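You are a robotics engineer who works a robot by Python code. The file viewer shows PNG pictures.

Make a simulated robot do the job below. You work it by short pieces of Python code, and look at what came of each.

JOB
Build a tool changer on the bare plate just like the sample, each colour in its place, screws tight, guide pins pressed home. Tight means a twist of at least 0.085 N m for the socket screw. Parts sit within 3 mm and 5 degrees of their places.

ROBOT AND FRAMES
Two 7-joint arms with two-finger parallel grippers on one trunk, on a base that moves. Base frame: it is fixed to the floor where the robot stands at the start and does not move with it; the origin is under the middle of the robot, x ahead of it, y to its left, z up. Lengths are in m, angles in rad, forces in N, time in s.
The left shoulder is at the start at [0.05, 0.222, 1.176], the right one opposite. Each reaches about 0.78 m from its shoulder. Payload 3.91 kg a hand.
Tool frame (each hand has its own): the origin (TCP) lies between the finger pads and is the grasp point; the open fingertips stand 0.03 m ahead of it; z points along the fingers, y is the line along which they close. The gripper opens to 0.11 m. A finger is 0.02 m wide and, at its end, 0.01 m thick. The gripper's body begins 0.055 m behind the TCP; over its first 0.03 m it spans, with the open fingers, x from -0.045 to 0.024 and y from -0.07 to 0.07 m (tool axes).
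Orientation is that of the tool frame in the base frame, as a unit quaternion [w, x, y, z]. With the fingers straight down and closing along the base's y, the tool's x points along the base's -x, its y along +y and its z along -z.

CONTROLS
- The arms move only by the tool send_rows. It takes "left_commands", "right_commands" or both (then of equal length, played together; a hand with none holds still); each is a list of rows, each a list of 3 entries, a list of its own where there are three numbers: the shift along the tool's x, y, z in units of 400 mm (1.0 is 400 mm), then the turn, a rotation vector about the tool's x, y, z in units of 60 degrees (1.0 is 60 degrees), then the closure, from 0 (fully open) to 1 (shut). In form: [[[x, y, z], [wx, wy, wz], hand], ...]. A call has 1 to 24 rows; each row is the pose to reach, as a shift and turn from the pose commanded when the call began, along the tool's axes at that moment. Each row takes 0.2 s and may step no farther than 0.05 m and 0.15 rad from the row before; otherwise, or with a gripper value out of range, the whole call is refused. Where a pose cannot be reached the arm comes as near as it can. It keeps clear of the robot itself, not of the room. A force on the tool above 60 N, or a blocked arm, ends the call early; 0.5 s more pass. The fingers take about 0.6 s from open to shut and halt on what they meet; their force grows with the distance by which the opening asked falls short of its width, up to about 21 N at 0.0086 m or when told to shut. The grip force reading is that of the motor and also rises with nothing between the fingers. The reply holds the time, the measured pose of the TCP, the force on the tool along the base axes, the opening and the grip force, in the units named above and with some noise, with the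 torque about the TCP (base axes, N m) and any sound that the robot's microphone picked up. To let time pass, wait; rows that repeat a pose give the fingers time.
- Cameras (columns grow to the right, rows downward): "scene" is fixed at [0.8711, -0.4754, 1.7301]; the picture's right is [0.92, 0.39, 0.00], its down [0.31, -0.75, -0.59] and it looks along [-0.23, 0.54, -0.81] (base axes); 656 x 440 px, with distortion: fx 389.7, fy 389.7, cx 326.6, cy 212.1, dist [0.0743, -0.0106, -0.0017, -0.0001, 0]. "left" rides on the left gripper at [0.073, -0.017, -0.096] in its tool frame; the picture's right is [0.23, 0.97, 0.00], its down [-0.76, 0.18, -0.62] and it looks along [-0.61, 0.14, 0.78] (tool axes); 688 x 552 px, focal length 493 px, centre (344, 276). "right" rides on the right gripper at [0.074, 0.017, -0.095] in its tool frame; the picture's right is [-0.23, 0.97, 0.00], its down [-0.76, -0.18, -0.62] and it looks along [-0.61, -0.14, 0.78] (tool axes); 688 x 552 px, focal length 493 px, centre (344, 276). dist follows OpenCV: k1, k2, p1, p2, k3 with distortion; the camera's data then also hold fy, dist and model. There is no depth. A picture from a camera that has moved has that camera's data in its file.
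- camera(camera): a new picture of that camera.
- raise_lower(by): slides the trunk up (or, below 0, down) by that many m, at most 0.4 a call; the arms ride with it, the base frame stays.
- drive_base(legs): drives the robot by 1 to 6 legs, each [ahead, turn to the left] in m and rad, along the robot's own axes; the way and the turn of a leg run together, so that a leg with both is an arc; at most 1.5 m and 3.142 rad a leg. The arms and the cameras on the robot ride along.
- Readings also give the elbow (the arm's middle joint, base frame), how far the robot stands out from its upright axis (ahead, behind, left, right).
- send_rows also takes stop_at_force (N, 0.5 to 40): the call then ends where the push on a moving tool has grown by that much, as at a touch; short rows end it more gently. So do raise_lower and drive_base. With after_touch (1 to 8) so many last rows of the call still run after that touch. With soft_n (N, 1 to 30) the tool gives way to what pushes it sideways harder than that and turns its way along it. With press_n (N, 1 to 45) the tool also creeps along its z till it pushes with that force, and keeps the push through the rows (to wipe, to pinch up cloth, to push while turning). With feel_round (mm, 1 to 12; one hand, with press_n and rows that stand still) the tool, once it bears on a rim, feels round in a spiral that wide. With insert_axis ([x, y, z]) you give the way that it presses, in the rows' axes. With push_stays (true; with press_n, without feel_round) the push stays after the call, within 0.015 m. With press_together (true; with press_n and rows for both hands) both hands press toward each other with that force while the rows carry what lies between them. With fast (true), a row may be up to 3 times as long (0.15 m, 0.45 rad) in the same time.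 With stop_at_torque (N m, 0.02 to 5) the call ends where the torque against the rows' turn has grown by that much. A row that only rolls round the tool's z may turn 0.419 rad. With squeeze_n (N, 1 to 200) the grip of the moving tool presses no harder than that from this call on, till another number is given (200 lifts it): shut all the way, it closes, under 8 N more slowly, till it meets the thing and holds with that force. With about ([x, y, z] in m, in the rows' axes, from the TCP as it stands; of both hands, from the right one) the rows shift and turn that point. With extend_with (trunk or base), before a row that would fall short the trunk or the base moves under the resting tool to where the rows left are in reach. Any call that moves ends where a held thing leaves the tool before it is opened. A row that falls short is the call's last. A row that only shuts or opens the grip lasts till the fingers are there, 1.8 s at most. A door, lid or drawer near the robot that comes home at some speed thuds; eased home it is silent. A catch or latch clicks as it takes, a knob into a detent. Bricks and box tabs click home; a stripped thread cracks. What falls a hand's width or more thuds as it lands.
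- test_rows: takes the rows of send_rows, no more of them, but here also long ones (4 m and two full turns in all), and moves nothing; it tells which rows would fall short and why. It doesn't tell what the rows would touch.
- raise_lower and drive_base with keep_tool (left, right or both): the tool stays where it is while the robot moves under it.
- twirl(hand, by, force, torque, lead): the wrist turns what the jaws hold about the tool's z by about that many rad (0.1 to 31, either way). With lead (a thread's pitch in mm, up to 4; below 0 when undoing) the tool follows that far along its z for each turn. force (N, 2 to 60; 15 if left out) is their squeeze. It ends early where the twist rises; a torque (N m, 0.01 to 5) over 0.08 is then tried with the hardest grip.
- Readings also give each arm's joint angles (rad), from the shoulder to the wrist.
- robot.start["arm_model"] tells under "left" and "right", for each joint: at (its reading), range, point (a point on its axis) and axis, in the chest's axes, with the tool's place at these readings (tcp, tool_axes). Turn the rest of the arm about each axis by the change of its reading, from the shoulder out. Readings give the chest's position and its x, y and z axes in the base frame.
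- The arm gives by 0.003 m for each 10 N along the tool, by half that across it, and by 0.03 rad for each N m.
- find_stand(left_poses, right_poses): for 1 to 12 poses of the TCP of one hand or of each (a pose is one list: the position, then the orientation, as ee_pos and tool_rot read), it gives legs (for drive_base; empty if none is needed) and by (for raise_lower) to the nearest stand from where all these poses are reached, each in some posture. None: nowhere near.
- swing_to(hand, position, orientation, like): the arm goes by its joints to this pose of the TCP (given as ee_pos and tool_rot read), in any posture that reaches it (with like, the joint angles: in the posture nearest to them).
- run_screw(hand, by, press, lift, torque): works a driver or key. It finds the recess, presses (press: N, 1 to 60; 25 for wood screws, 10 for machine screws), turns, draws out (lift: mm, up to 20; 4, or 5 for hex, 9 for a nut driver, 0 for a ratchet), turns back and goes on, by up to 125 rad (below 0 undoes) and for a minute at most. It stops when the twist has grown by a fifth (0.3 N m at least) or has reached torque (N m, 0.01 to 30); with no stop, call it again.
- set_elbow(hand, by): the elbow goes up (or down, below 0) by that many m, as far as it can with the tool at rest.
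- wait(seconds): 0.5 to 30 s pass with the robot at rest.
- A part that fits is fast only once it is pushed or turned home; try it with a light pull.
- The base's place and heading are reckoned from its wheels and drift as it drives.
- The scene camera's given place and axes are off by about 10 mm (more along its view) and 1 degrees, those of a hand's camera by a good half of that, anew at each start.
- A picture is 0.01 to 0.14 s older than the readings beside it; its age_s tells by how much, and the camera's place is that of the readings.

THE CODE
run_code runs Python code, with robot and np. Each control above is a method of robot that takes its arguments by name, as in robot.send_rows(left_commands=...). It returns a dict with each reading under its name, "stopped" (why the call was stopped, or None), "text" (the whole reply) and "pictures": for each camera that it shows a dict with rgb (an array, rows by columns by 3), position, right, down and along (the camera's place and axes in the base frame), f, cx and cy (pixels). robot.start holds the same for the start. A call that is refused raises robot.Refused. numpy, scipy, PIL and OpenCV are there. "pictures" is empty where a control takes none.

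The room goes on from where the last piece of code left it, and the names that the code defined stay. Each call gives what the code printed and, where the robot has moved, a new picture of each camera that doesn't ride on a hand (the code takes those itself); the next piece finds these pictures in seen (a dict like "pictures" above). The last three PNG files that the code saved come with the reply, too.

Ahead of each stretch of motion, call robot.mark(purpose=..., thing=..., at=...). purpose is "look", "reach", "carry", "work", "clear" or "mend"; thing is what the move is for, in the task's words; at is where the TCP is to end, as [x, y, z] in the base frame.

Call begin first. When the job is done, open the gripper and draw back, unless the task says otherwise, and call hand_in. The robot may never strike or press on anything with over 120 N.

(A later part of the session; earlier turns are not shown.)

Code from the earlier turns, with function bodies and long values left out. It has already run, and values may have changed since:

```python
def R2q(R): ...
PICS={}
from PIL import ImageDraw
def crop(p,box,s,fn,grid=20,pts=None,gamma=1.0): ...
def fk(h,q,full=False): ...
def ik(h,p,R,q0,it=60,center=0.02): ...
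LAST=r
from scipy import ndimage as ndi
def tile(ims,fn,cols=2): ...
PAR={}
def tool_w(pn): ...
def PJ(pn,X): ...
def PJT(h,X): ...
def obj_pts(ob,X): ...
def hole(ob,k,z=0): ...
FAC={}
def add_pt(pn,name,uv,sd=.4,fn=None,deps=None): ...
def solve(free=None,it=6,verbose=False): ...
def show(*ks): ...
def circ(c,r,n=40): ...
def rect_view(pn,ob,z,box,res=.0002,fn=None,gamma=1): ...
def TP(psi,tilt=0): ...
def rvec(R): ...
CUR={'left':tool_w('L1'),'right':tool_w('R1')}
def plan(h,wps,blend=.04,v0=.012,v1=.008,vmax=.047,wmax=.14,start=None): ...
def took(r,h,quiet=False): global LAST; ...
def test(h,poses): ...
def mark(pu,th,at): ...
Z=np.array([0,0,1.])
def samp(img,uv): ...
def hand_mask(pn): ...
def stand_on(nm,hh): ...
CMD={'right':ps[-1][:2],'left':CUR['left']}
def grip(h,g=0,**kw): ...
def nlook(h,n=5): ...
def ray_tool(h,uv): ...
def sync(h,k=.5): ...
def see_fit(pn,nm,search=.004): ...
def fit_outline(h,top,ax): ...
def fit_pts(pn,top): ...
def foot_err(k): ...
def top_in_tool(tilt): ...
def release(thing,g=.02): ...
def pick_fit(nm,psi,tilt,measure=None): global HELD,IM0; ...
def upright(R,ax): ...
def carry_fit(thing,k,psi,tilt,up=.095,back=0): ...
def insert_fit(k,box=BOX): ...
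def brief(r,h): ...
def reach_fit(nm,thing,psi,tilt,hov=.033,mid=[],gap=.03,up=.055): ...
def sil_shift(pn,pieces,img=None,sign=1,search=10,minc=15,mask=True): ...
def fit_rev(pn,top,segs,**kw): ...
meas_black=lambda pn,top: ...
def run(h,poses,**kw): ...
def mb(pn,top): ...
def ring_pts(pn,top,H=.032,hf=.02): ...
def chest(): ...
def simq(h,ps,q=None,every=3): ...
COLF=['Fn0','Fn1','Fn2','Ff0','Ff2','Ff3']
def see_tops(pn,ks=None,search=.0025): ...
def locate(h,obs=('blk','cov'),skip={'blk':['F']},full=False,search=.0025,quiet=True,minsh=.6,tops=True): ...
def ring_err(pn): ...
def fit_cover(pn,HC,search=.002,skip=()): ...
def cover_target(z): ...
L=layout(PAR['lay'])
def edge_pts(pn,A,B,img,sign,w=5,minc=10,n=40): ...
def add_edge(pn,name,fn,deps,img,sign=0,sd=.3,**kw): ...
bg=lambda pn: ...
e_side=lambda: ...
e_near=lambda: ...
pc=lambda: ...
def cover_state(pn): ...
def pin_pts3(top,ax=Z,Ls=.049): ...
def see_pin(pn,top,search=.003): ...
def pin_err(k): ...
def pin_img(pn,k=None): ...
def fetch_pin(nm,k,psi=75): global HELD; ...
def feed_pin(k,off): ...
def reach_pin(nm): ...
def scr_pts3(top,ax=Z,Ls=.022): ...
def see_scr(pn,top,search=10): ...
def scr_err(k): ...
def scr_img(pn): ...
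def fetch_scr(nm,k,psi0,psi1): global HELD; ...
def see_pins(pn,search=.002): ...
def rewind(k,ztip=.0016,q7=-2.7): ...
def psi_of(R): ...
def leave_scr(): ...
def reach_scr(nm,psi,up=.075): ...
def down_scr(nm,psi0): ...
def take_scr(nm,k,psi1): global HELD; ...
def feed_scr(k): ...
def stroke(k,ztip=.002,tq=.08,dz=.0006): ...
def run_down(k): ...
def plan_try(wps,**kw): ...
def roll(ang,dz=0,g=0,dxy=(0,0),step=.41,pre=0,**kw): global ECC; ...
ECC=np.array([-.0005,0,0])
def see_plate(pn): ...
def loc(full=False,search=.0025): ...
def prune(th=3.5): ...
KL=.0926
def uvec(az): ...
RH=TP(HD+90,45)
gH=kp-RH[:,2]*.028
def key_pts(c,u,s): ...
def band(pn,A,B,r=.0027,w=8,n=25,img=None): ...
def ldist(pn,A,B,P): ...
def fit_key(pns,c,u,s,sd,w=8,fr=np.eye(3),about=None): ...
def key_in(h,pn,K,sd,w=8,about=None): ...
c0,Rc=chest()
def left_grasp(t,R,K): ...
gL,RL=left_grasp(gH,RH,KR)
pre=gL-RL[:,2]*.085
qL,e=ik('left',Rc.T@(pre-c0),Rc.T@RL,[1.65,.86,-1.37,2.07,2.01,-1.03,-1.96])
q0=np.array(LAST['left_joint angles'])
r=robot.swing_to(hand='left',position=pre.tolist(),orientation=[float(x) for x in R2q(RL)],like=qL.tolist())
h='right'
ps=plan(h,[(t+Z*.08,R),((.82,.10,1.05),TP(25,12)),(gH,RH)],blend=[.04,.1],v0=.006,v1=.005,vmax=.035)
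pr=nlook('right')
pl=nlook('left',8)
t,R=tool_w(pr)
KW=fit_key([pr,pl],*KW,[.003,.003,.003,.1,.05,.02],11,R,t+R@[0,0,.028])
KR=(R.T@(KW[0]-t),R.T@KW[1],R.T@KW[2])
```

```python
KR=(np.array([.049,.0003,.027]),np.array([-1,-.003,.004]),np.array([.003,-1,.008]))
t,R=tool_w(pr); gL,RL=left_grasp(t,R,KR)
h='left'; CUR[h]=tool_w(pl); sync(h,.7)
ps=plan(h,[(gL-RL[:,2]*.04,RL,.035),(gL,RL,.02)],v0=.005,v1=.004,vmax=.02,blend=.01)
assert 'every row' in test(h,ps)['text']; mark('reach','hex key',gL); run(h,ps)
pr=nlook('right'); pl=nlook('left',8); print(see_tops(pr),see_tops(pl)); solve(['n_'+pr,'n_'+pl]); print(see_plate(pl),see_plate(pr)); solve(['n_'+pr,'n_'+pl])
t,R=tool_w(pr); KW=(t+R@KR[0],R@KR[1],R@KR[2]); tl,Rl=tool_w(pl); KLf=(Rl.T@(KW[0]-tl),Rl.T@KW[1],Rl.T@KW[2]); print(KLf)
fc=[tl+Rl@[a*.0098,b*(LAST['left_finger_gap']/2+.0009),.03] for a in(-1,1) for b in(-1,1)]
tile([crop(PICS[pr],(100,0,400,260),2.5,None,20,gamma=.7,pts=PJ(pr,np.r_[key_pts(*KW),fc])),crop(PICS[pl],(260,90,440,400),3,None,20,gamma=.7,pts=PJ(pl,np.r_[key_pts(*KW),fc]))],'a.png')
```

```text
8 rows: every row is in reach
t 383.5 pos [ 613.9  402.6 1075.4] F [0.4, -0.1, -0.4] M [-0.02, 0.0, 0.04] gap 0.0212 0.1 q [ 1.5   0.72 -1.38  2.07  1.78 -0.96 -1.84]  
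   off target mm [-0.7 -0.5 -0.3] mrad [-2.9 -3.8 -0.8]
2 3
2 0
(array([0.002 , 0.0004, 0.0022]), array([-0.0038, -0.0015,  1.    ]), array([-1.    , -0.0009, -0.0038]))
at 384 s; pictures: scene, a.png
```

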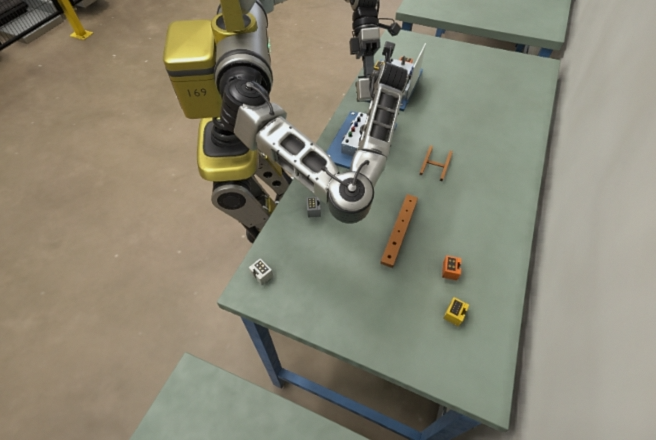

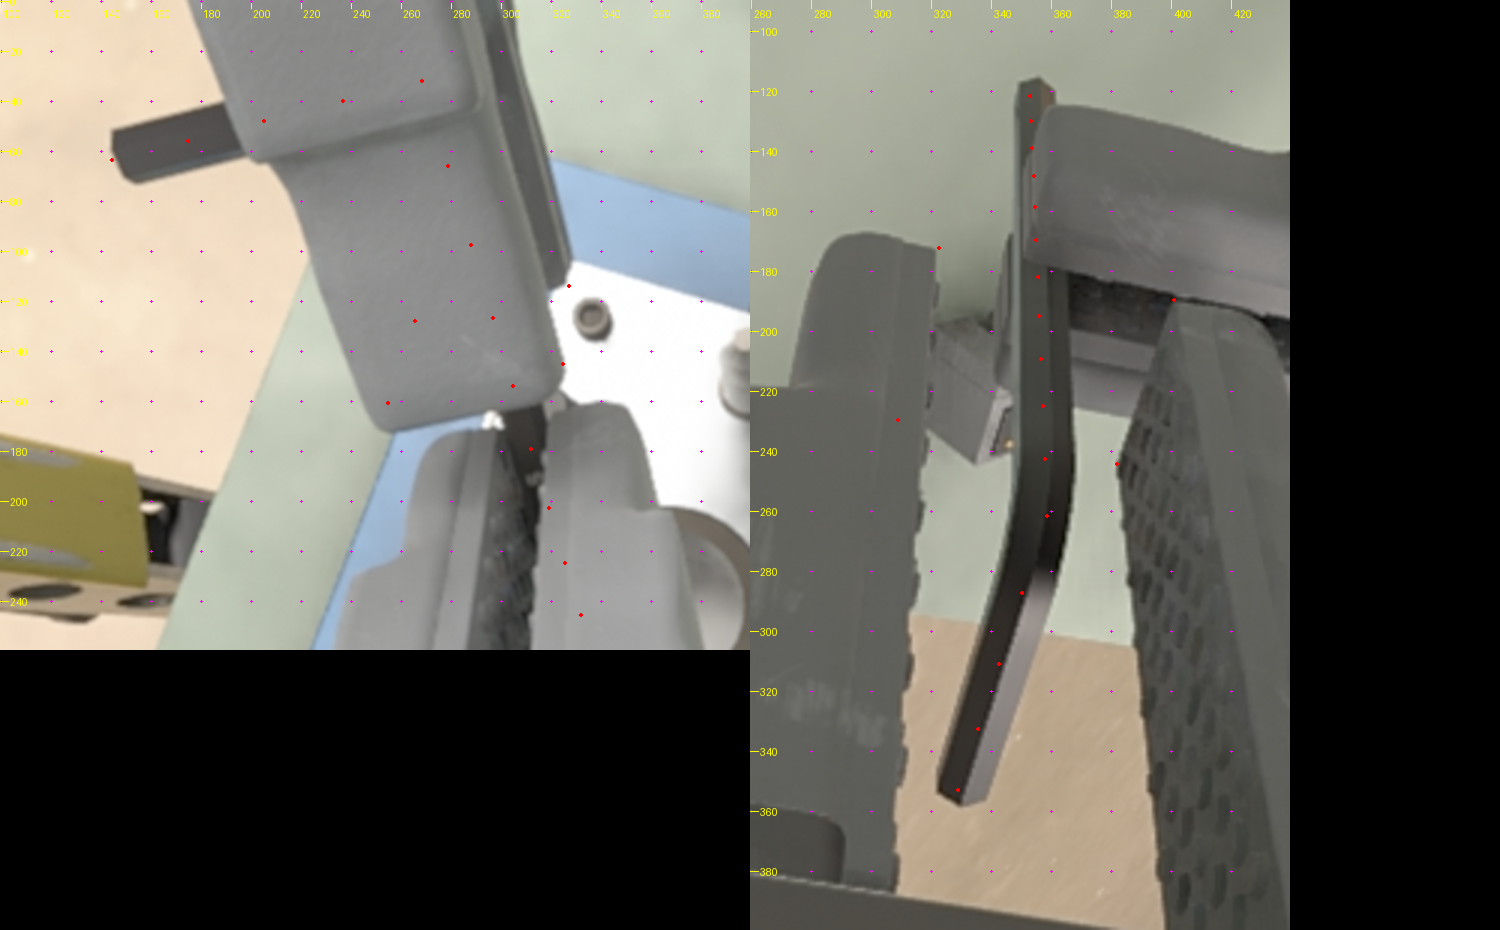

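```python
h='left'; CUR[h]=(tl,Rl); run(h,[(tl+Rl[:,1]*.0005,Rl,0)]); assert .003<LAST['left_finger_gap']<.0058
HAND_L=CMD['left']; HAND_R=CMD['right']
h='right'; CUR[h]=CMD[h]; t,R=CUR[h]; wait_r=np.array([.785,.15,1.10]); mark('clear','hex key',wait_r)
grip(h,.022); CUR[h]=CMD[h]
pr=nlook('right'); pl=nlook('left',8); print(see_tops(pr),see_tops(pl)); solve(['n_'+pr,'n_'+pl]); see_plate(pl);see_plate(pr); solve(['n_'+pr,'n_'+pl])
CUR[h]=CMD[h]; ps=plan(h,[(t-R[:,2]*.05,R),(wait_r,R)],blend=.025); assert 'every row' in test(h,ps)['text']; run(h,ps)
h='left'; pl2=nlook('left',10); tl,Rl=tool_w(pl)
KLf=(KLf[0]*[1,0,1],KLf[1],KLf[2]); KW=(tl+Rl@KLf[0],Rl@KLf[1],Rl@KLf[2])
def hex_pts(c,u,s,r=.00289):
    n=np.cross(u,s); return np.array([c+r*(np.cos(a)*s+np.sin(a)*n) for a in np.arange(6)*np.pi/3])
tile([crop(PICS[pr],(300,190,400,330),6,None,20,gamma=.7,pts=PJ(pr,np.r_[key_pts(*KW),hex_pts(KW[0]+KW[1]*KL,*KW[1:])])),crop(PICS[pl2],(325,105,385,189),10,None,10,gamma=.7,pts=PJT(h,np.r_[key_pts(*KLf),hex_pts(KLf[0]+KLf[1]*KL,*KLf[1:])]))],'a.png')
tile([rect_view('R139','blk',.0113,(x-.007,x+.007,.055,.069),.00003,gamma=.6) for x in(-.042,.042)],'b.png')
```

```text
t 384.1 pos [ 614.   402.5 1075.6] F [0.2, -0.3, 0.5] M [-0.08, -0.02, 0.06] gap 0.0043 20.8 q [ 1.5   0.72 -1.38  2.07  1.78 -0.96 -1.84]  
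   off target mm [-0.9 -0.4 -0.6] mrad [-0.7  0.9 -0.9]
t 384.6 pos [ 644.6  356.8 1058.8] F [0.5, -0.9, -0.1] M [-0.01, -0.01, -0.01] gap 0.022 0.0 q [ 1.21  0.89 -1.1   2.12 -1.36  1.12 -0.43]  ['right_mean force: [0.07, -0.55, -0.23]']
   off target mm [ 1.  -0.6 -1.3] mrad [ 2.2 -2.5 -3.5]
3 3
9 rows: every row is in reach
t 386.8 pos [ 786.   147.1 1099.1] F [0.1, -0.3, 1.1] M [-0.02, 0.0, -0.01] gap 0.022 0.1 q [ 1.09  1.41 -0.85  1.75 -0.86  1.53 -1.18]  
   off target mm [ 1.  -2.9 -0.9] mrad [ 4.4 -1.7  0.1]
at 387 s; pictures: scene, a.png, b.png
```

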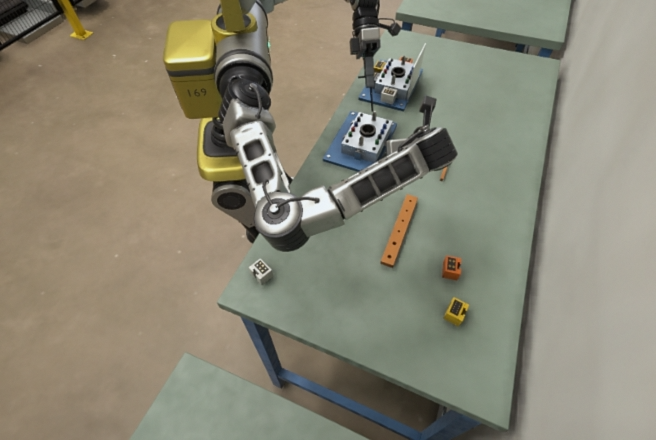

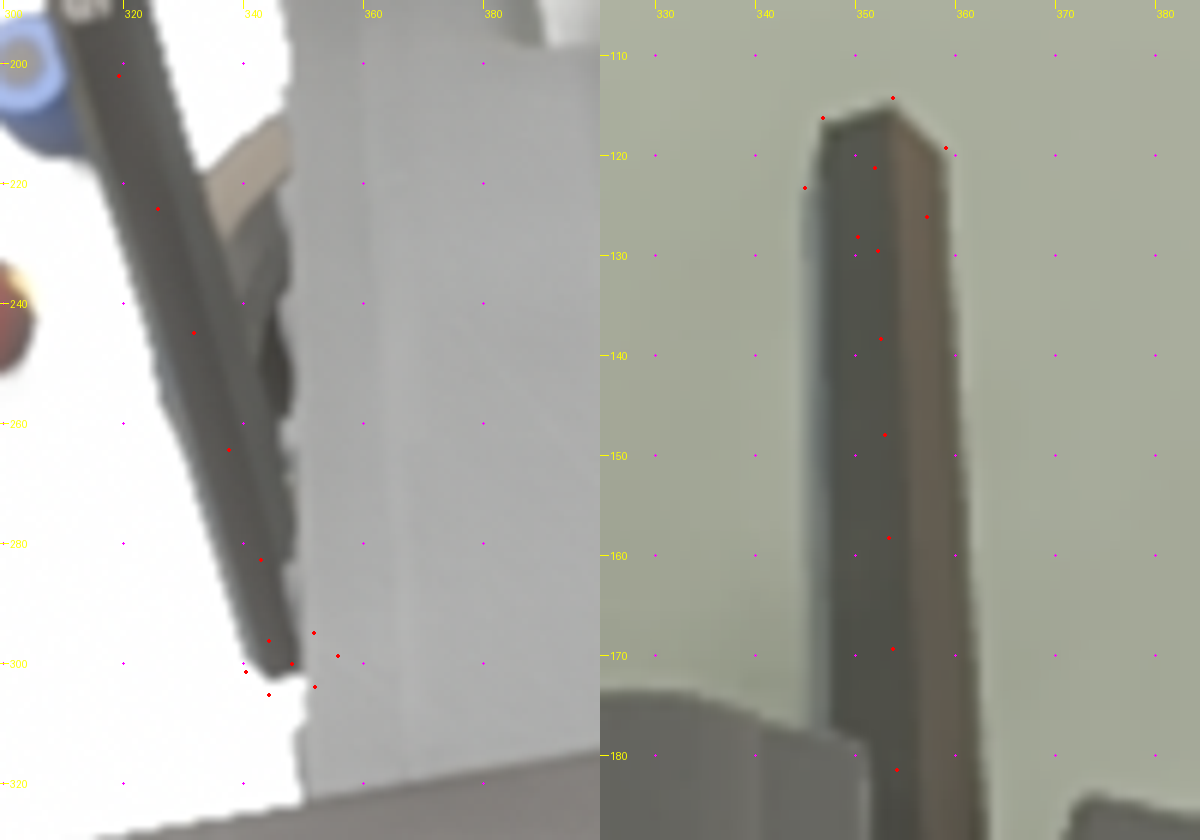

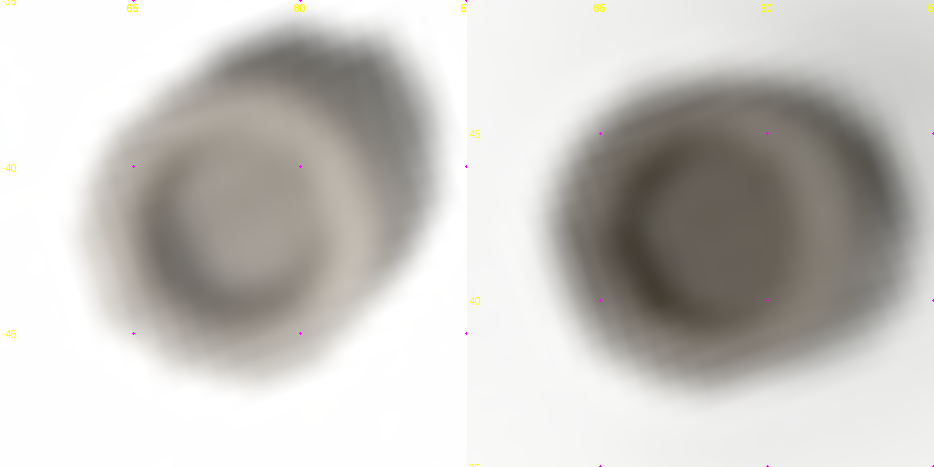

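```python
KL=.0921; h='left'; TIP=KLf[0]+KLf[1]*KL; KAX=-KLf[1]/np.linalg.norm(KLf[1]); HZ=.0113
def key_pose(k,psi,z):
    R=upright(TP(psi),KAX); return hole('blk',k,HZ+z)-R@TIP,R
CUR[h]=tool_w(pl); sync(h,.7); g,R=key_pose('Sf+',45,.018)
ps=plan(h,[(g+Z*.04,R),(g,R)],blend=.03,v0=.008,v1=.005); assert 'every row' in test(h,ps)['text']
mark('carry','hex key',g-Z*.021); run(h,ps)
def loc(full=False,search=.0025,n=4):
    pn=nlook(h,n); k2=see_tops(pn,search=search)
    solve(['n_'+pn],it=3); k3=see_plate(pn); k2+=see_pins(pn,.0008)
    solve(None if full else ['n_'+pn],it=4); CUR[h]=tool_w(pn)
    print(pn,k2,'tops',k3,'edges rms max',max([0]+[round(float(np.sqrt(np.mean(f()**2))),1) for kk,(f,d) in FAC.items() if kk[0]==pn]),'| true-cmd',(1000*(CUR[h][0]-CMD[h][0])).round(2),(1000*rvec(CUR[h][1]@CMD[h][1].T)).round(1))
    return pn
pn=loc(True,n=16); show('he_left')
crop(PICS[pn],(0,0,688,450),1.6,'a.png',0,pts=PJ(pn,[hole('blk',k,HZ) for k in L if k[0]=='S']))
def sock(pn,k,hexa=None):
    x,y=L[k]; im=rect_view(pn,'blk',HZ,(x-.006,x+.006,y-.006,y+.006),.00003,gamma=.55); d=ImageDraw.Draw(im); d.ellipse([198,198,202,202],fill=(0,255,255))
    if hexa is not None:
        for a in np.radians(hexa+60*np.arange(6)):
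            X=200-3.1*np.sin(a)/.03;Y=200-3.1*np.cos(a)/.03; d.ellipse([X-2,Y-2,X+2,Y+2],fill=(255,0,0))
    return im
tile([sock(pn,k) for k in('Sf+','Sf-','Sn+','Sn-')],'b.png')
```

```text
12 rows: every row is in reach
t 389.7 pos [ 672.5  440.3 1020.2] F [0.4, 0.5, 0.2] M [-0.01, -0.01, -0.04] gap 0.0043 21.2 q [ 1.73  0.23 -1.66  1.54  1.73 -1.52 -1.59]  
   off target mm [-0.6 -0.5  1.2] mrad [-3.5  2.9  2.3]
L146 2 tops 2 edges rms max 0.5 | true-cmd [ 0.26 -0.24  0.88] [-3.   1.9  2.9]
he_left [-0.2  -3.37 -1.32  0.78 -0.7  -8.48] +- [0.19 0.2  0.29 0.84 0.91 0.88]
at 390 s; pictures: scene, a.png, b.png
```

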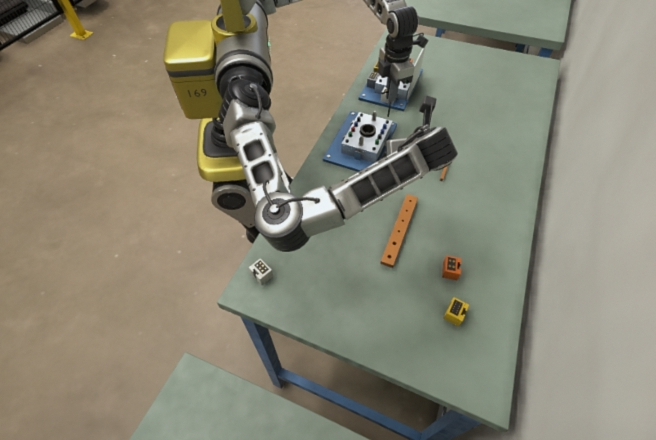

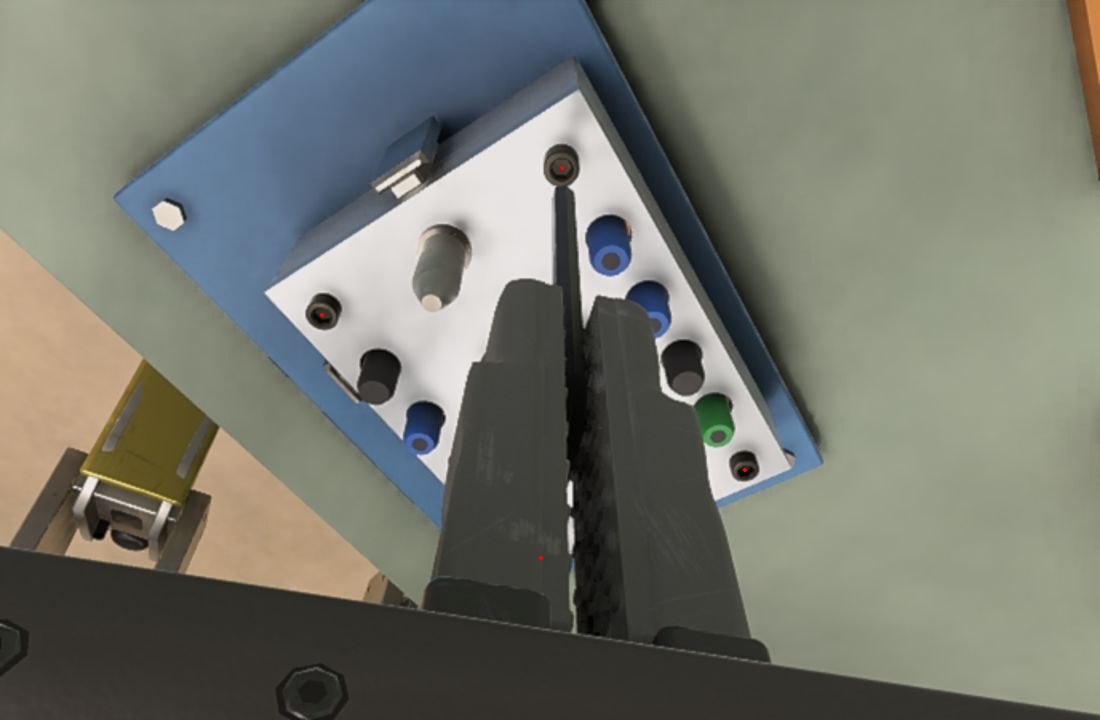

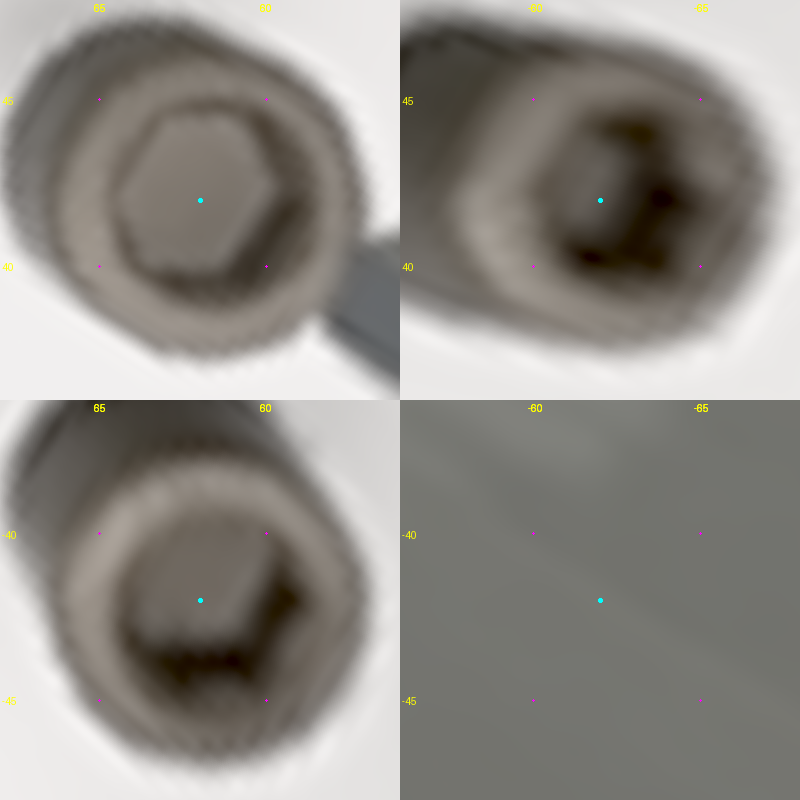

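```python
HZ=.012
# keep the tip where the picture shows it after the mount was refined
tq_,vq_=ray_tool('left',(352.0,121.8)); TIP=tq_+vq_*(TIP[2]-tq_[2])/vq_[2]; print(TIP*1000)
def tip_err(k,pn=None):
    t,R=CUR[h]; e=t+R@TIP-hole('blk',k,HZ); print('tip-socket',(1000*e).round(2),'lean',(1000*(R@KAX)[:2]).round(1),'psi',round(psi_of(R),1)); return e
def tip_img(pn,k): return crop(PICS[pn],(332,98,372,142),12,None,10,gamma=.55,pts=np.r_[PJ(pn,circ(hole('blk',k,HZ),.0046,20)),PJT(h,hex_pts(TIP,KLf[1],KLf[2]))])
def set_key(k,psi):
    sync(h,.7); g,R=key_pose(k,psi,.0015); run(h,plan(h,[(g,R)],v0=.008,v1=.003))
    pn=loc(n=8); e=tip_err(k); t,R=CUR[h]; a=tip_img(pn,k)
    c=t-e; run(h,[(c+Z*z,R,0) for z in(.001,-.001,-.003,-.0045)],stop_at_force=3)
    pn=loc(n=8); e=tip_err(k); tile([a,tip_img(pn,k)],'a.png'); return e
e=set_key('Sf+',30)
```

```text
[ 1.7302 -0.1125 94.3445]
t 391.5 pos [ 673.3  440.9 1002.3] F [-0.1, 0.0, -0.4] M [0.01, 0.02, -0.03] gap 0.0043 21.0 q [ 1.7   0.23 -1.69  1.55  1.7  -1.48 -1.84]  
   off target mm [ 0.7 -0.2 -1.3] mrad [ 1.4 -3.7  2.2]
L147 3 tops 2 edges rms max 0.9 | true-cmd [ 0.25 -0.43 -0.23] [ 1.4 -3.4  2.5]
tip-socket [ 0.57 -0.29  1.28] lean [-3.4 -1.4] psi 30.1
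t 392.7 pos [672.3 441.3 997.1] F [-0.2, -0.7, 1.1] M [0.0, -0.06, -0.01] gap 0.0043 21.0 q [ 1.7   0.23 -1.69  1.56  1.69 -1.47 -1.84]  
   off target mm [-0.   0.3 -0.5] mrad [-1.9 -0.8  2.2]
L148 3 tops 2 edges rms max 1.1 | true-cmd [-0.2  -0.67  0.36] [ 0.2 -5.8  3.1]
tip-socket [-0.25 -0.36 -3.91] lean [-5.8 -0.2] psi 30.2
at 393 s; pictures: scene, a.png
```

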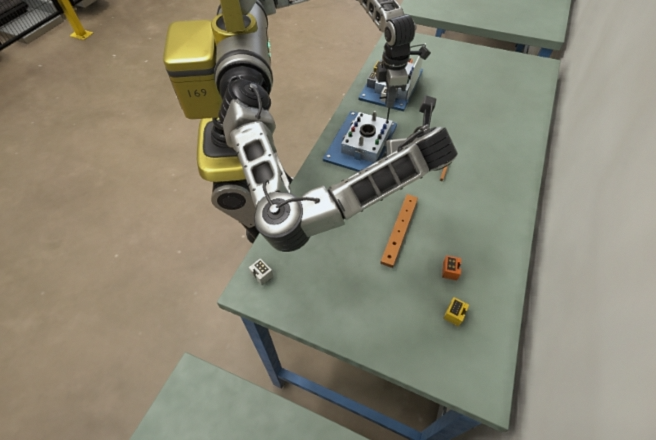

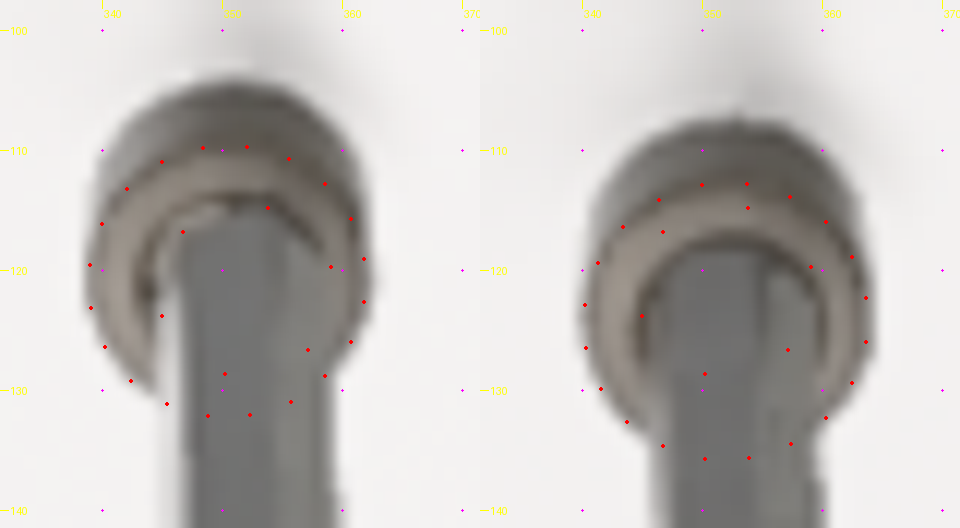

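```python
def tighten(k,tq=.14,ang=.36,step=.0151,pre=.001):
    global ECC
    mark('work','socket screw',CUR[h][0]); ECC=TIP*[1,1,0]; p0=psi_of(CUR[h][1])
    r=roll(ang,0,step=step,pre=pre,stop_at_torque=tq)
    pn=loc(n=8); e=tip_err(k); print('turned deg',round(p0-psi_of(CUR[h][1]),1),'Mz',r[h+'_wrist_torque'][2]); tip_img(pn,k).save('a.png'); return r
r=tighten('Sf+')
```

```text
t 398.3 pos [672.8 441.8 997. ] F [-0.4, 0.3, -0.2] M [0.02, 0.05, 0.07] gap 0.0047 20.8 q [ 1.68  0.23 -1.67  1.55  1.68 -1.49 -2.12] stopped in row 19 (left hand): the torque grew by the amount asked; the commanded pose is now the measured one 
   off target mm [ 1.2  0.5 -0.2] mrad [ 0.9  7.9 85.9]
L149 4 tops 2 edges rms max 0.8 | true-cmd [-0.27 -0.41  1.16] [ 0.7 -1.   0.7]
tip-socket [-0.04  0.06 -3.94] lean [ 1.4 -3.4] psi 14.5
turned deg 15.7 Mz 0.07
at 398 s; pictures: scene, a.png
```

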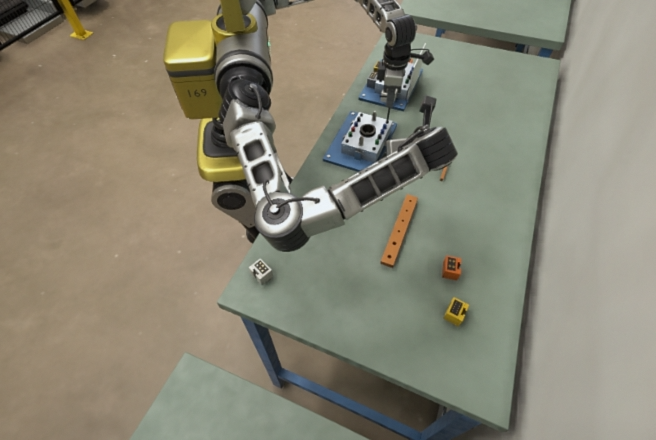

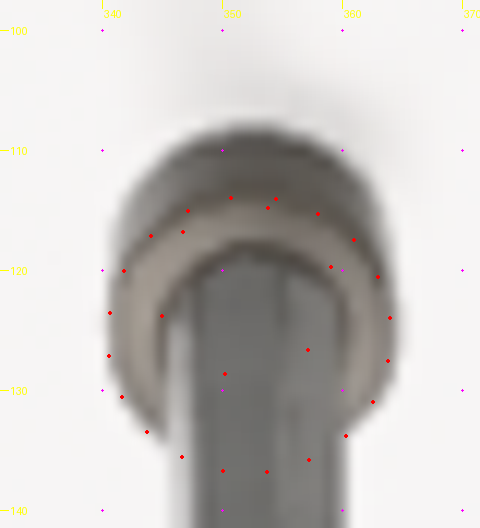

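```python
ECC=TIP*[1,1,0]; r=roll(.02,0,step=.0101)
M=[r['left_wrist_torque'][2]]
for i in range(2): r=robot.wait(seconds=.5); M.append(r['left_wrist_torque'][2])
took(r,h); print(M)
```

```text
t 398.9 pos [672.7 441.8 997. ] F [0.2, 0.5, 1.7] M [0.04, 0.04, 0.13] gap 0.0047 21.0 q [ 1.68  0.23 -1.67  1.55  1.67 -1.49 -2.13]  
   off target mm [ 0.2  0.4 -1.2] mrad [-0.2 -3.1  7.2]
t 399.9 pos [672.7 441.7 997. ] F [-1.4, -0.1, 2.1] M [0.01, 0.04, 0.12] gap 0.0047 20.7 q [ 1.68  0.23 -1.67  1.55  1.67 -1.5  -2.13]  ['left_mean force: [0.12, 0.49, 2.5]']
[0.13, 0.16, 0.12]
at 400 s; pictures: scene
```

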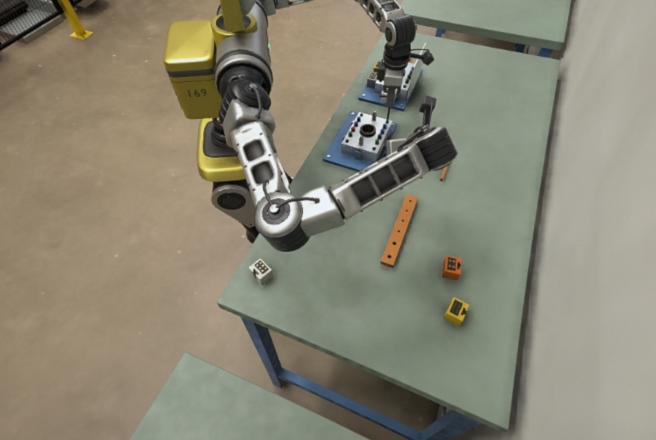

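```python
def key_out():
    global ECC
    ECC=TIP*[1,1,0]; CUR[h]=CMD[h]; roll(-.085,-.001,step=.05); CUR[h]=CMD[h]
def key_next(k,psi,up):
    key_out(); t,R0_=CUR[h]; g,R=key_pose(k,psi,.017); mark('carry','hex key',g-Z*.021)
    ps=plan(h,[(t+Z*(up+.004),R0_),(g+Z*(up-.017),R),(g,R)],blend=[.012,.008],v0=.004,v1=.005); run(h,ps)
    pn=loc(n=16); tip_err(k); tile([sock(pn,k,psi),crop(PICS[pn],(332,90,372,140),8,None,10,gamma=.55,pts=PJT(h,hex_pts(TIP,KLf[1],KLf[2])))],'b.png'); return pn
pn=key_next('Sf-',30,.028)
```

```text
t 400.7 pos [672.2 441.1 999.2] F [0.0, 0.4, -0.4] M [0.0, -0.04, 0.01] gap 0.0046 21.3 q [ 1.68  0.23 -1.67  1.55  1.67 -1.5  -2.05]  
   off target mm [-0.6 -0.6  1.2] mrad [ 2.3 -1.6  1.8]
t 403.1 pos [ 673.4  316.2 1019. ] F [0.0, -1.3, 0.5] M [0.01, 0.01, 0.02] gap 0.0046 20.6 q [ 1.73 -0.09 -1.63  1.46  1.73 -1.52 -1.62]  
   off target mm [-0.1 -1.  -0.1] mrad [ 1.4 -3.7  0.3]
L150 4 tops 2 edges rms max 3.3 | true-cmd [-0.57 -1.94  1.05] [ 0.9 -1.4  0.1]
tip-socket [-0.44 -1.86 18.05] lean [-1.4 -0.9] psi 30.0
at 403 s; pictures: scene, b.png
```

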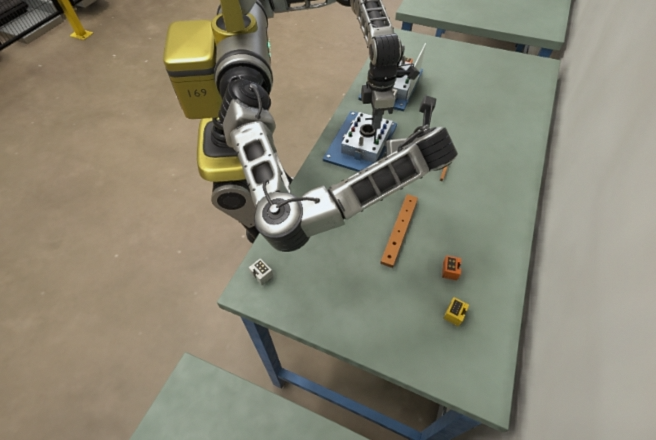

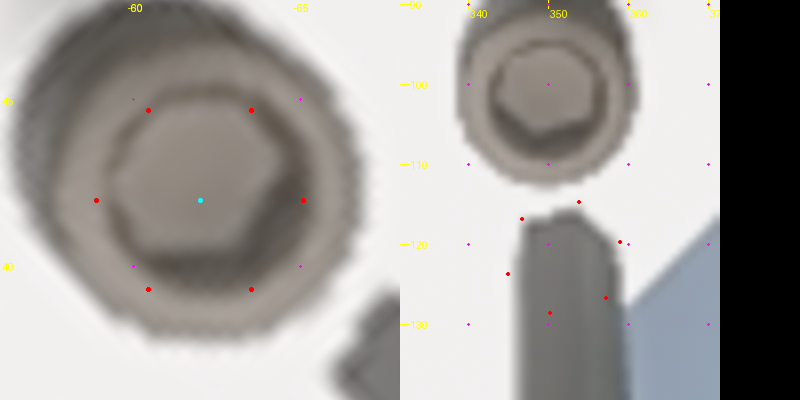

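```python
HEAD=[[(0,.0046),(.006,.0046)]]
def see_heads(pn,ks=('Sf+','Sf-','Sn+','Sn-'),add=True):
    n=0
    for k in ks:
        U=PJ(pn,circ(hole('blk',k,HZ),.005,12))
        if (U<4).any() or (U[:,0]>683).any() or samp(hand_mask(pn),U).min()<.9: continue
        c,e,sh=fit_rev(pn,hole('blk',k,HZ),HEAD,search=4,minc=25)
        if not add: print(pn,k,(1000*(c-hole('blk',k,HZ))).round(2),round(e,2),round(sh,2))
        elif sh>.55: add_pt(pn,'head'+k,PJ(pn,c)[0],.25,fn=lambda k=k:hole('blk',k,HZ),deps=['blk']); n+=1
    return n
for q in('L146','L147','L148','L149','L150'): see_heads(q,add=False)
print({k[1]:round(float(np.sqrt(np.mean(f()**2))),1) for k,(f,d) in FAC.items() if k[0]=='L150'})
for key in list(FAC):
    if isinstance(key,tuple) and key[0][1:].isdigit() and key[1].startswith('topF') and int(key[0][1:])<136: FAC.pop(key)
for q in('R139','L140','L146','L147','L148','L149','L150'): see_heads(q)
solve(it=4,verbose=1.5); show('he_left','blk'); CUR[h]=tool_w(pn); tip_err('Sf-'); see_heads(pn,add=False)
```

```text
L146 Sf+ [ 0.05 -0.14  0.  ] 0.33 0.92
L146 Sf- [ 0.26 -0.19  0.  ] -0.08 0.8
L146 Sn+ [-0.04 -0.21  0.  ] 0.09 1.0
L147 Sf+ [ 0.07 -0.1   0.  ] 0.36 0.84
L147 Sf- [ 0.22 -0.19  0.  ] 0.03 1.0
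L147 Sn+ [-0.08 -0.08  0.  ] 0.09 1.0
L148 Sf+ [ 0.01 -0.15  0.  ] 0.34 0.85
L148 Sf- [ 0.26 -0.08  0.  ] 0.03 1.0
L148 Sn+ [-0.14 -0.24  0.  ] 0.11 1.0
L149 Sf+ [ 0.08 -0.09  0.  ] 0.31 0.85
L149 Sf- [ 0.25 -0.25  0.  ] 0.13 1.0
L150 Sf- [ 0.33 -0.24  0.  ] 0.33 1.0
L150 Sn- [ 0.38 -0.24  0.  ] 0.04 1.0
{'topFn0': 3.3, 'topFn1': 1.1, 'topFn2': 0.4, 'topFf0': 0.4, 'ps': 0.5, 'pn': 1.0}
{('R132', 'pn'): 2.2, ('L140', 'cvc'): 1.5, ('L149', 'topP-'): 1.7}
he_left [-0.12 -3.49 -1.17  0.28 -1.54 -8.15] +- [0.16 0.16 0.24 0.64 0.78 0.66]
blk [632.91 379.87 895.77   7.39] +- [0.05 0.06 0.18 0.46]
tip-socket [-0.66 -1.62 18.07] lean [-1.4 -0.5] psi 30.0
L150 Sf- [ 0.02 -0.02  0.  ] 0.32 1.0
L150 Sn- [0.08 0.03 0.  ] 0.04 1.0
at 403 s; pictures: none, as the robot has not moved
```

```python
def loc(full=False,search=.0025,n=4):
    pn=nlook(h,n); k2=see_tops(pn,search=search)
    solve(['n_'+pn],it=3); k3=see_plate(pn); k2+=see_pins(pn,.0008); k4=see_heads(pn)
    solve(None if full else ['n_'+pn],it=4); CUR[h]=tool_w(pn)
    print(pn,k2,'tops',k3,'edges',k4,'heads rms max',max([0]+[round(float(np.sqrt(np.mean(f()**2))),1) for kk,(f,d) in FAC.items() if kk[0]==pn]),'| true-cmd',(1000*(CUR[h][0]-CMD[h][0])).round(2),(1000*rvec(CUR[h][1]@CMD[h][1].T)).round(1))
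    return pn
tq_,vq_=ray_tool('left',(352.4,122.0)); TIP=tq_+vq_*(TIP[2]-tq_[2])/vq_[2]
e=set_key('Sf-',28); assert e[2]<-.0025
r=tighten('Sf-',.15)
```

```text
t 403.9 pos [ 673.7  317.5 1002.1] F [-1.1, -0.1, -0.6] M [0.02, 0.01, 0.0] gap 0.0046 21.4 q [ 1.7  -0.08 -1.65  1.46  1.7  -1.49 -1.66]  
   off target mm [ 0.2  0.1 -1.5] mrad [ 1.  -1.8  2.2]
L151 4 tops 2 edges 2 heads rms max 0.7 | true-cmd [ 0.15  0.78 -0.6 ] [ 1.2 -0.3  3. ]
tip-socket [0.17 0.9  0.9 ] lean [-0.3 -1.2] psi 28.2
t 405.1 pos [673.8 317.9 997.5] F [0.4, -0.1, 0.3] M [0.01, -0.03, 0.0] gap 0.0046 20.5 q [ 1.69 -0.08 -1.66  1.46  1.69 -1.48 -1.65]  
   off target mm [ 0.3  0.6 -0.1] mrad [-0.3 -1.5 -0.7]
L152 4 tops 2 edges 2 heads rms max 0.6 | true-cmd [0.02 0.54 0.34] [ 0.5 -0.6  2.8]
tip-socket [-0.1  -0.32 -3.56] lean [-0.6 -0.5] psi 28.2
t 409.4 pos [674.1 318.  997.3] F [0.7, 1.4, -0.2] M [-0.02, 0.03, 0.09] gap 0.0049 21.0 q [ 1.7  -0.09 -1.66  1.46  1.71 -1.48 -1.83] stopped in row 12 (left hand): the torque grew by the amount asked; the commanded pose is now the measured one 
   off target mm [ 0.9  0.4 -0.2] mrad [  0.7   2.7 191.9]
L153 5 tops 2 edges 2 heads rms max 0.4 | true-cmd [-0.5  -0.76  0.74] [-0.2  1.7  0.2]
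tip-socket [-0.21 -0.24 -4.08] lean [ 4.1 -2.3] psi 18.5
turned deg 9.6 Mz 0.09
at 409 s; pictures: scene, a.png
```

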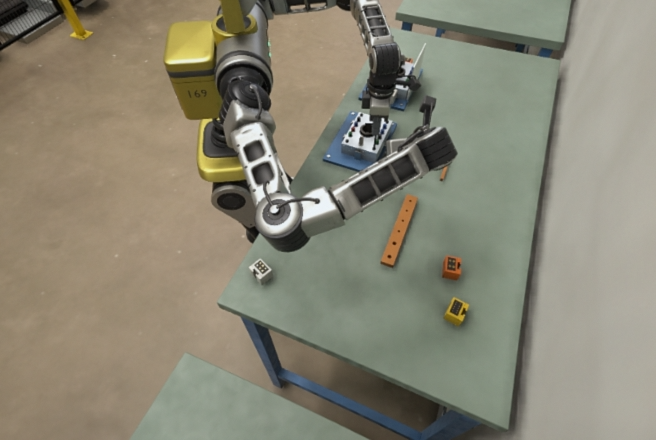

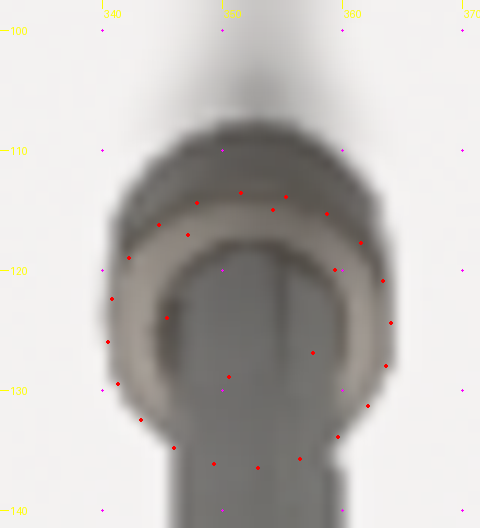

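```python
pn=key_next('Sn-',27,.042)
```

```text
t 410.2 pos [673.8 316.7 998.8] F [-0.9, -0.5, 0.2] M [-0.01, 0.0, 0.0] gap 0.0045 21.1 q [ 1.7  -0.09 -1.66  1.45  1.71 -1.48 -1.74]  
   off target mm [-0.3 -1.2  0.5] mrad [ 0.1  0.1 -1.4]
t 412.4 pos [ 589.1  315.4 1019.3] F [-0.8, 0.0, -0.5] M [0.0, 0.04, -0.02] gap 0.0045 21.0 q [ 1.76  0.05 -1.62  1.85  1.74 -1.48 -1.42]  
   off target mm [-0.4 -1.4  0.2] mrad [ 3.4 -3.3 -5. ]
L154 2 tops 2 edges 1 heads rms max 0.6 | true-cmd [-0.47 -1.93  0.74] [ 2.3 -1.6 -4.5]
tip-socket [-0.31 -1.73 17.74] lean [-1.6 -2.3] psi 26.7
at 412 s; pictures: scene, b.png
```

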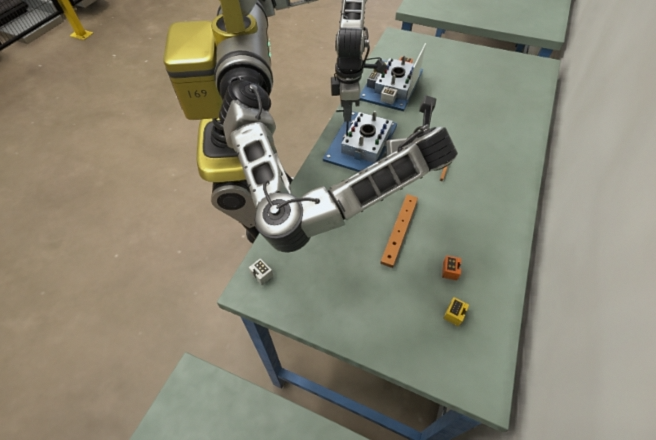

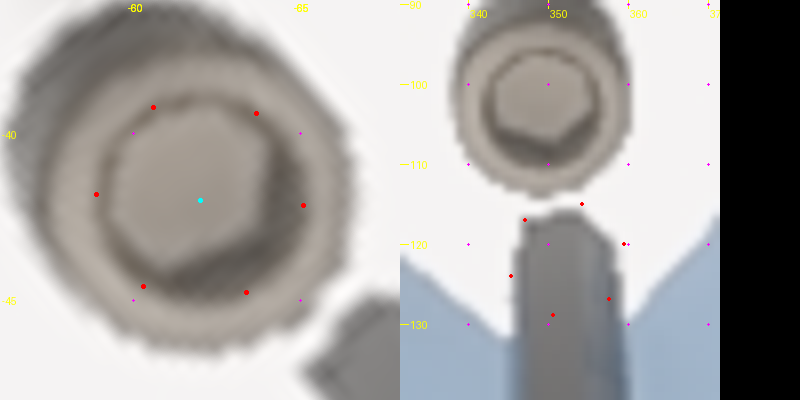

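```python
def hex_angle(pn,k):
    x,y=L[k]; im=np.array(rect_view(pn,'blk',HZ-.003,(x-.005,x+.005,y-.005,y+.005),.00005,gamma=.55).convert('RGB')).astype(float)
    g=ndi.gaussian_filter(ndi.median_filter(im.mean(2),5),2); gy,gx=np.gradient(g); Y,X=np.mgrid[:g.shape[0],:g.shape[1]]; X=X-100;Y=Y-100; r=np.hypot(X,Y)*.05
    th=np.arctan2(-gx,-gy); m=(r<3.0)&(r>1.2)&((gx*X+gy*Y)<0); z=np.sum((gx**2+gy**2)*np.exp(6j*th)*m)
    return (np.degrees(np.angle(z))/6+30)%60,abs(z)/np.sum((gx**2+gy**2)*m)
print(hex_angle('L146','Sf+'),hex_angle('L150','Sf-'),hex_angle(pn,'Sn-'))
a,q=hex_angle(pn,'Sn-'); assert abs(a-54)<5
e=set_key('Sn-',a-2); assert e[2]<-.0025
r=tighten('Sn-',.15); assert r['stopped'] and 'torque' in r['stopped']
pn=key_next('Sn+',35,.030); print(hex_angle(pn,'Sn+'))
```

```text
(np.float64(25.888766657814376), np.float64(0.6263182532128144)) (np.float64(31.073688272996513), np.float64(0.5603241070848878)) (np.float64(52.20843775166975), np.float64(0.623790039371343))
t 414.4 pos [ 589.2  317.1 1004.4] F [-0.7, 1.6, 0.9] M [-0.01, -0.05, -0.04] gap 0.0045 21.1 q [ 1.76  0.05 -1.67  1.85  1.74 -1.44 -1.02]  
   off target mm [-0.8  1.   0.8] mrad [-2.8  5.4 -0. ]
L155 1 tops 2 edges 1 heads rms max 0.6 | true-cmd [0.54 0.96 0.45] [-1.9  5.   0.3]
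tip-socket [0.07 0.78 1.94] lean [5.  1.9] psi 50.2
t 415.5 pos [590.3 316.5 997.3] F [0.8, -0.6, -0.3] M [-0.04, -0.04, 0.02] gap 0.0045 20.8 q [ 1.75  0.04 -1.68  1.85  1.72 -1.43 -1.02]  
   off target mm [-0.2  0.2 -0.3] mrad [-0.1 -1.4 -2.9]
L156 1 tops 2 edges 1 heads rms max 0.5 | true-cmd [0.26 0.8  0.97] [-2.6  4.  -1.1]
tip-socket [-0.16 -0.22 -3.98] lean [4.  2.6] psi 50.1
t 420.4 pos [590.  316.5 997.2] F [-0.6, 0.2, 0.2] M [0.03, 0.04, 0.1] gap 0.0049 21.1 q [ 1.74  0.05 -1.67  1.86  1.71 -1.44 -1.22] stopped in row 15 (left hand): the torque grew by the amount asked; the commanded pose is now the measured one 
   off target mm [ 0.2 -0.1  0.1] mrad [  2.2  -6.2 159.3]
L157 2 tops 2 edges 1 heads rms max 0.7 | true-cmd [-0.37 -0.38  0.38] [-1.5  1.6 -0.1]
tip-socket [-0.08 -0.38 -4.53] lean [-0.2  0.7] psi 38.6
turned deg 11.5 Mz 0.1
t 421.2 pos [591.5 316.  998.5] F [0.5, 1.3, -0.3] M [0.06, 0.06, -0.02] gap 0.0044 21.1 q [ 1.74  0.04 -1.67  1.85  1.71 -1.44 -1.13]  
   off target mm [ 1.4 -0.4  0.3] mrad [ 2.5  5.3 -1.4]
t 423.8 pos [ 588.1  440.5 1019.6] F [0.3, 0.6, 0.7] M [0.01, -0.03, 0.02] gap 0.0044 21.3 q [ 1.75  0.42 -1.64  1.94  1.72 -1.52 -1.56]  
   off target mm [-0.6 -0.   0.5] mrad [-0.4  2.   0.4]
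L158 6 tops 2 edges 3 heads rms max 0.5 | true-cmd [-0.7  -0.41  0.47] [-0.2  1.8 -0.2]
tip-socket [-0.87 -0.43 17.46] lean [1.8 0.2] psi 35.0
(np.float64(36.773599956526645), np.float64(0.6705327298868797))
at 424 s; pictures: scene, a.png, b.png
```

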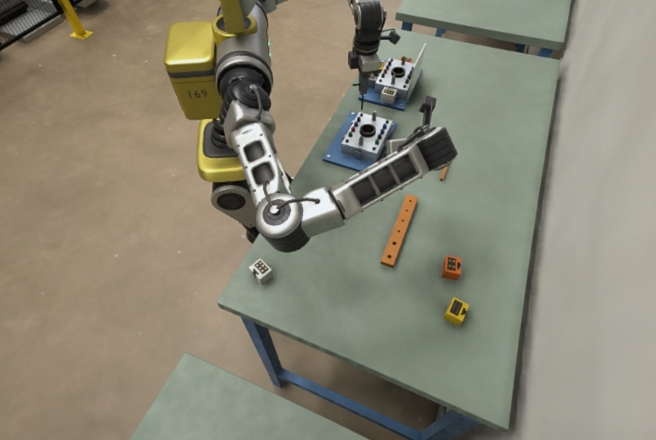

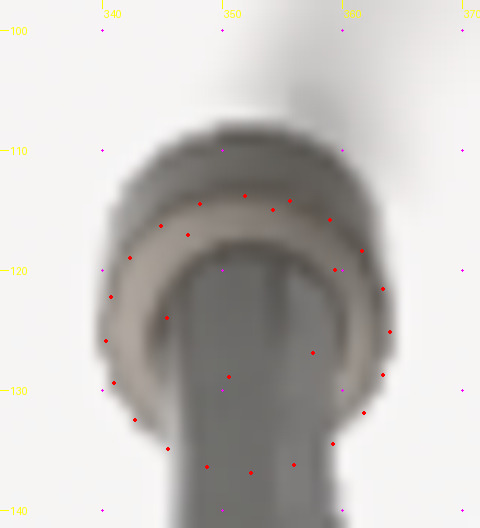

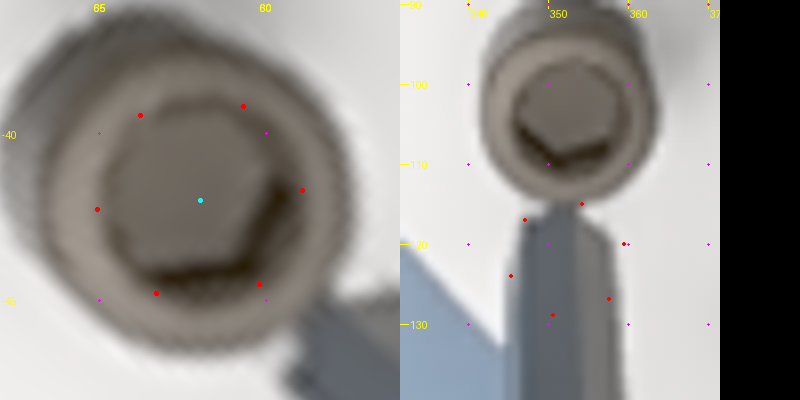

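```python
import inspect
e=set_key('Sn+',35); print(e)
```

```text
t 424.6 pos [ 588.1  441.1 1004.7] F [-0.2, 0.3, 0.4] M [-0.04, -0.01, 0.0] gap 0.0044 21.0 q [ 1.72  0.42 -1.66  1.94  1.68 -1.49 -1.56]  
   off target mm [-0.6  0.6  1.1] mrad [-2.3  1.4  0.4]
L159 6 tops 2 edges 2 heads rms max 0.6 | true-cmd [ 0.32 -0.17  0.2 ] [-1.5  2.1 -0.1]
tip-socket [ 0.12 -0.31  1.7 ] lean [2.1 1.5] psi 35.0
t 426.3 pos [587.8 440.4 998.3] F [0.3, -0.3, 0.1] M [-0.07, -0.02, -0.01] gap 0.0044 21.2 q [ 1.7   0.42 -1.67  1.94  1.67 -1.48 -1.56] stopped in row 4 (left hand): the force on the tool changed by as much as was asked; the commanded pose now li 
   off target mm [-1.1 -0.3  0.7] mrad [-0.2 -2.6  0.5]
L160 5 tops 2 edges 2 heads rms max 0.9 | true-cmd [-0.03 -0.43 -0.39] [-1.4 -0.   1. ]
tip-socket [-0.13 -0.24 -4.2 ] lean [-0.   1.4] psi 35.1
[-0.0001 -0.0002 -0.0042]
at 426 s; pictures: scene, a.png
```

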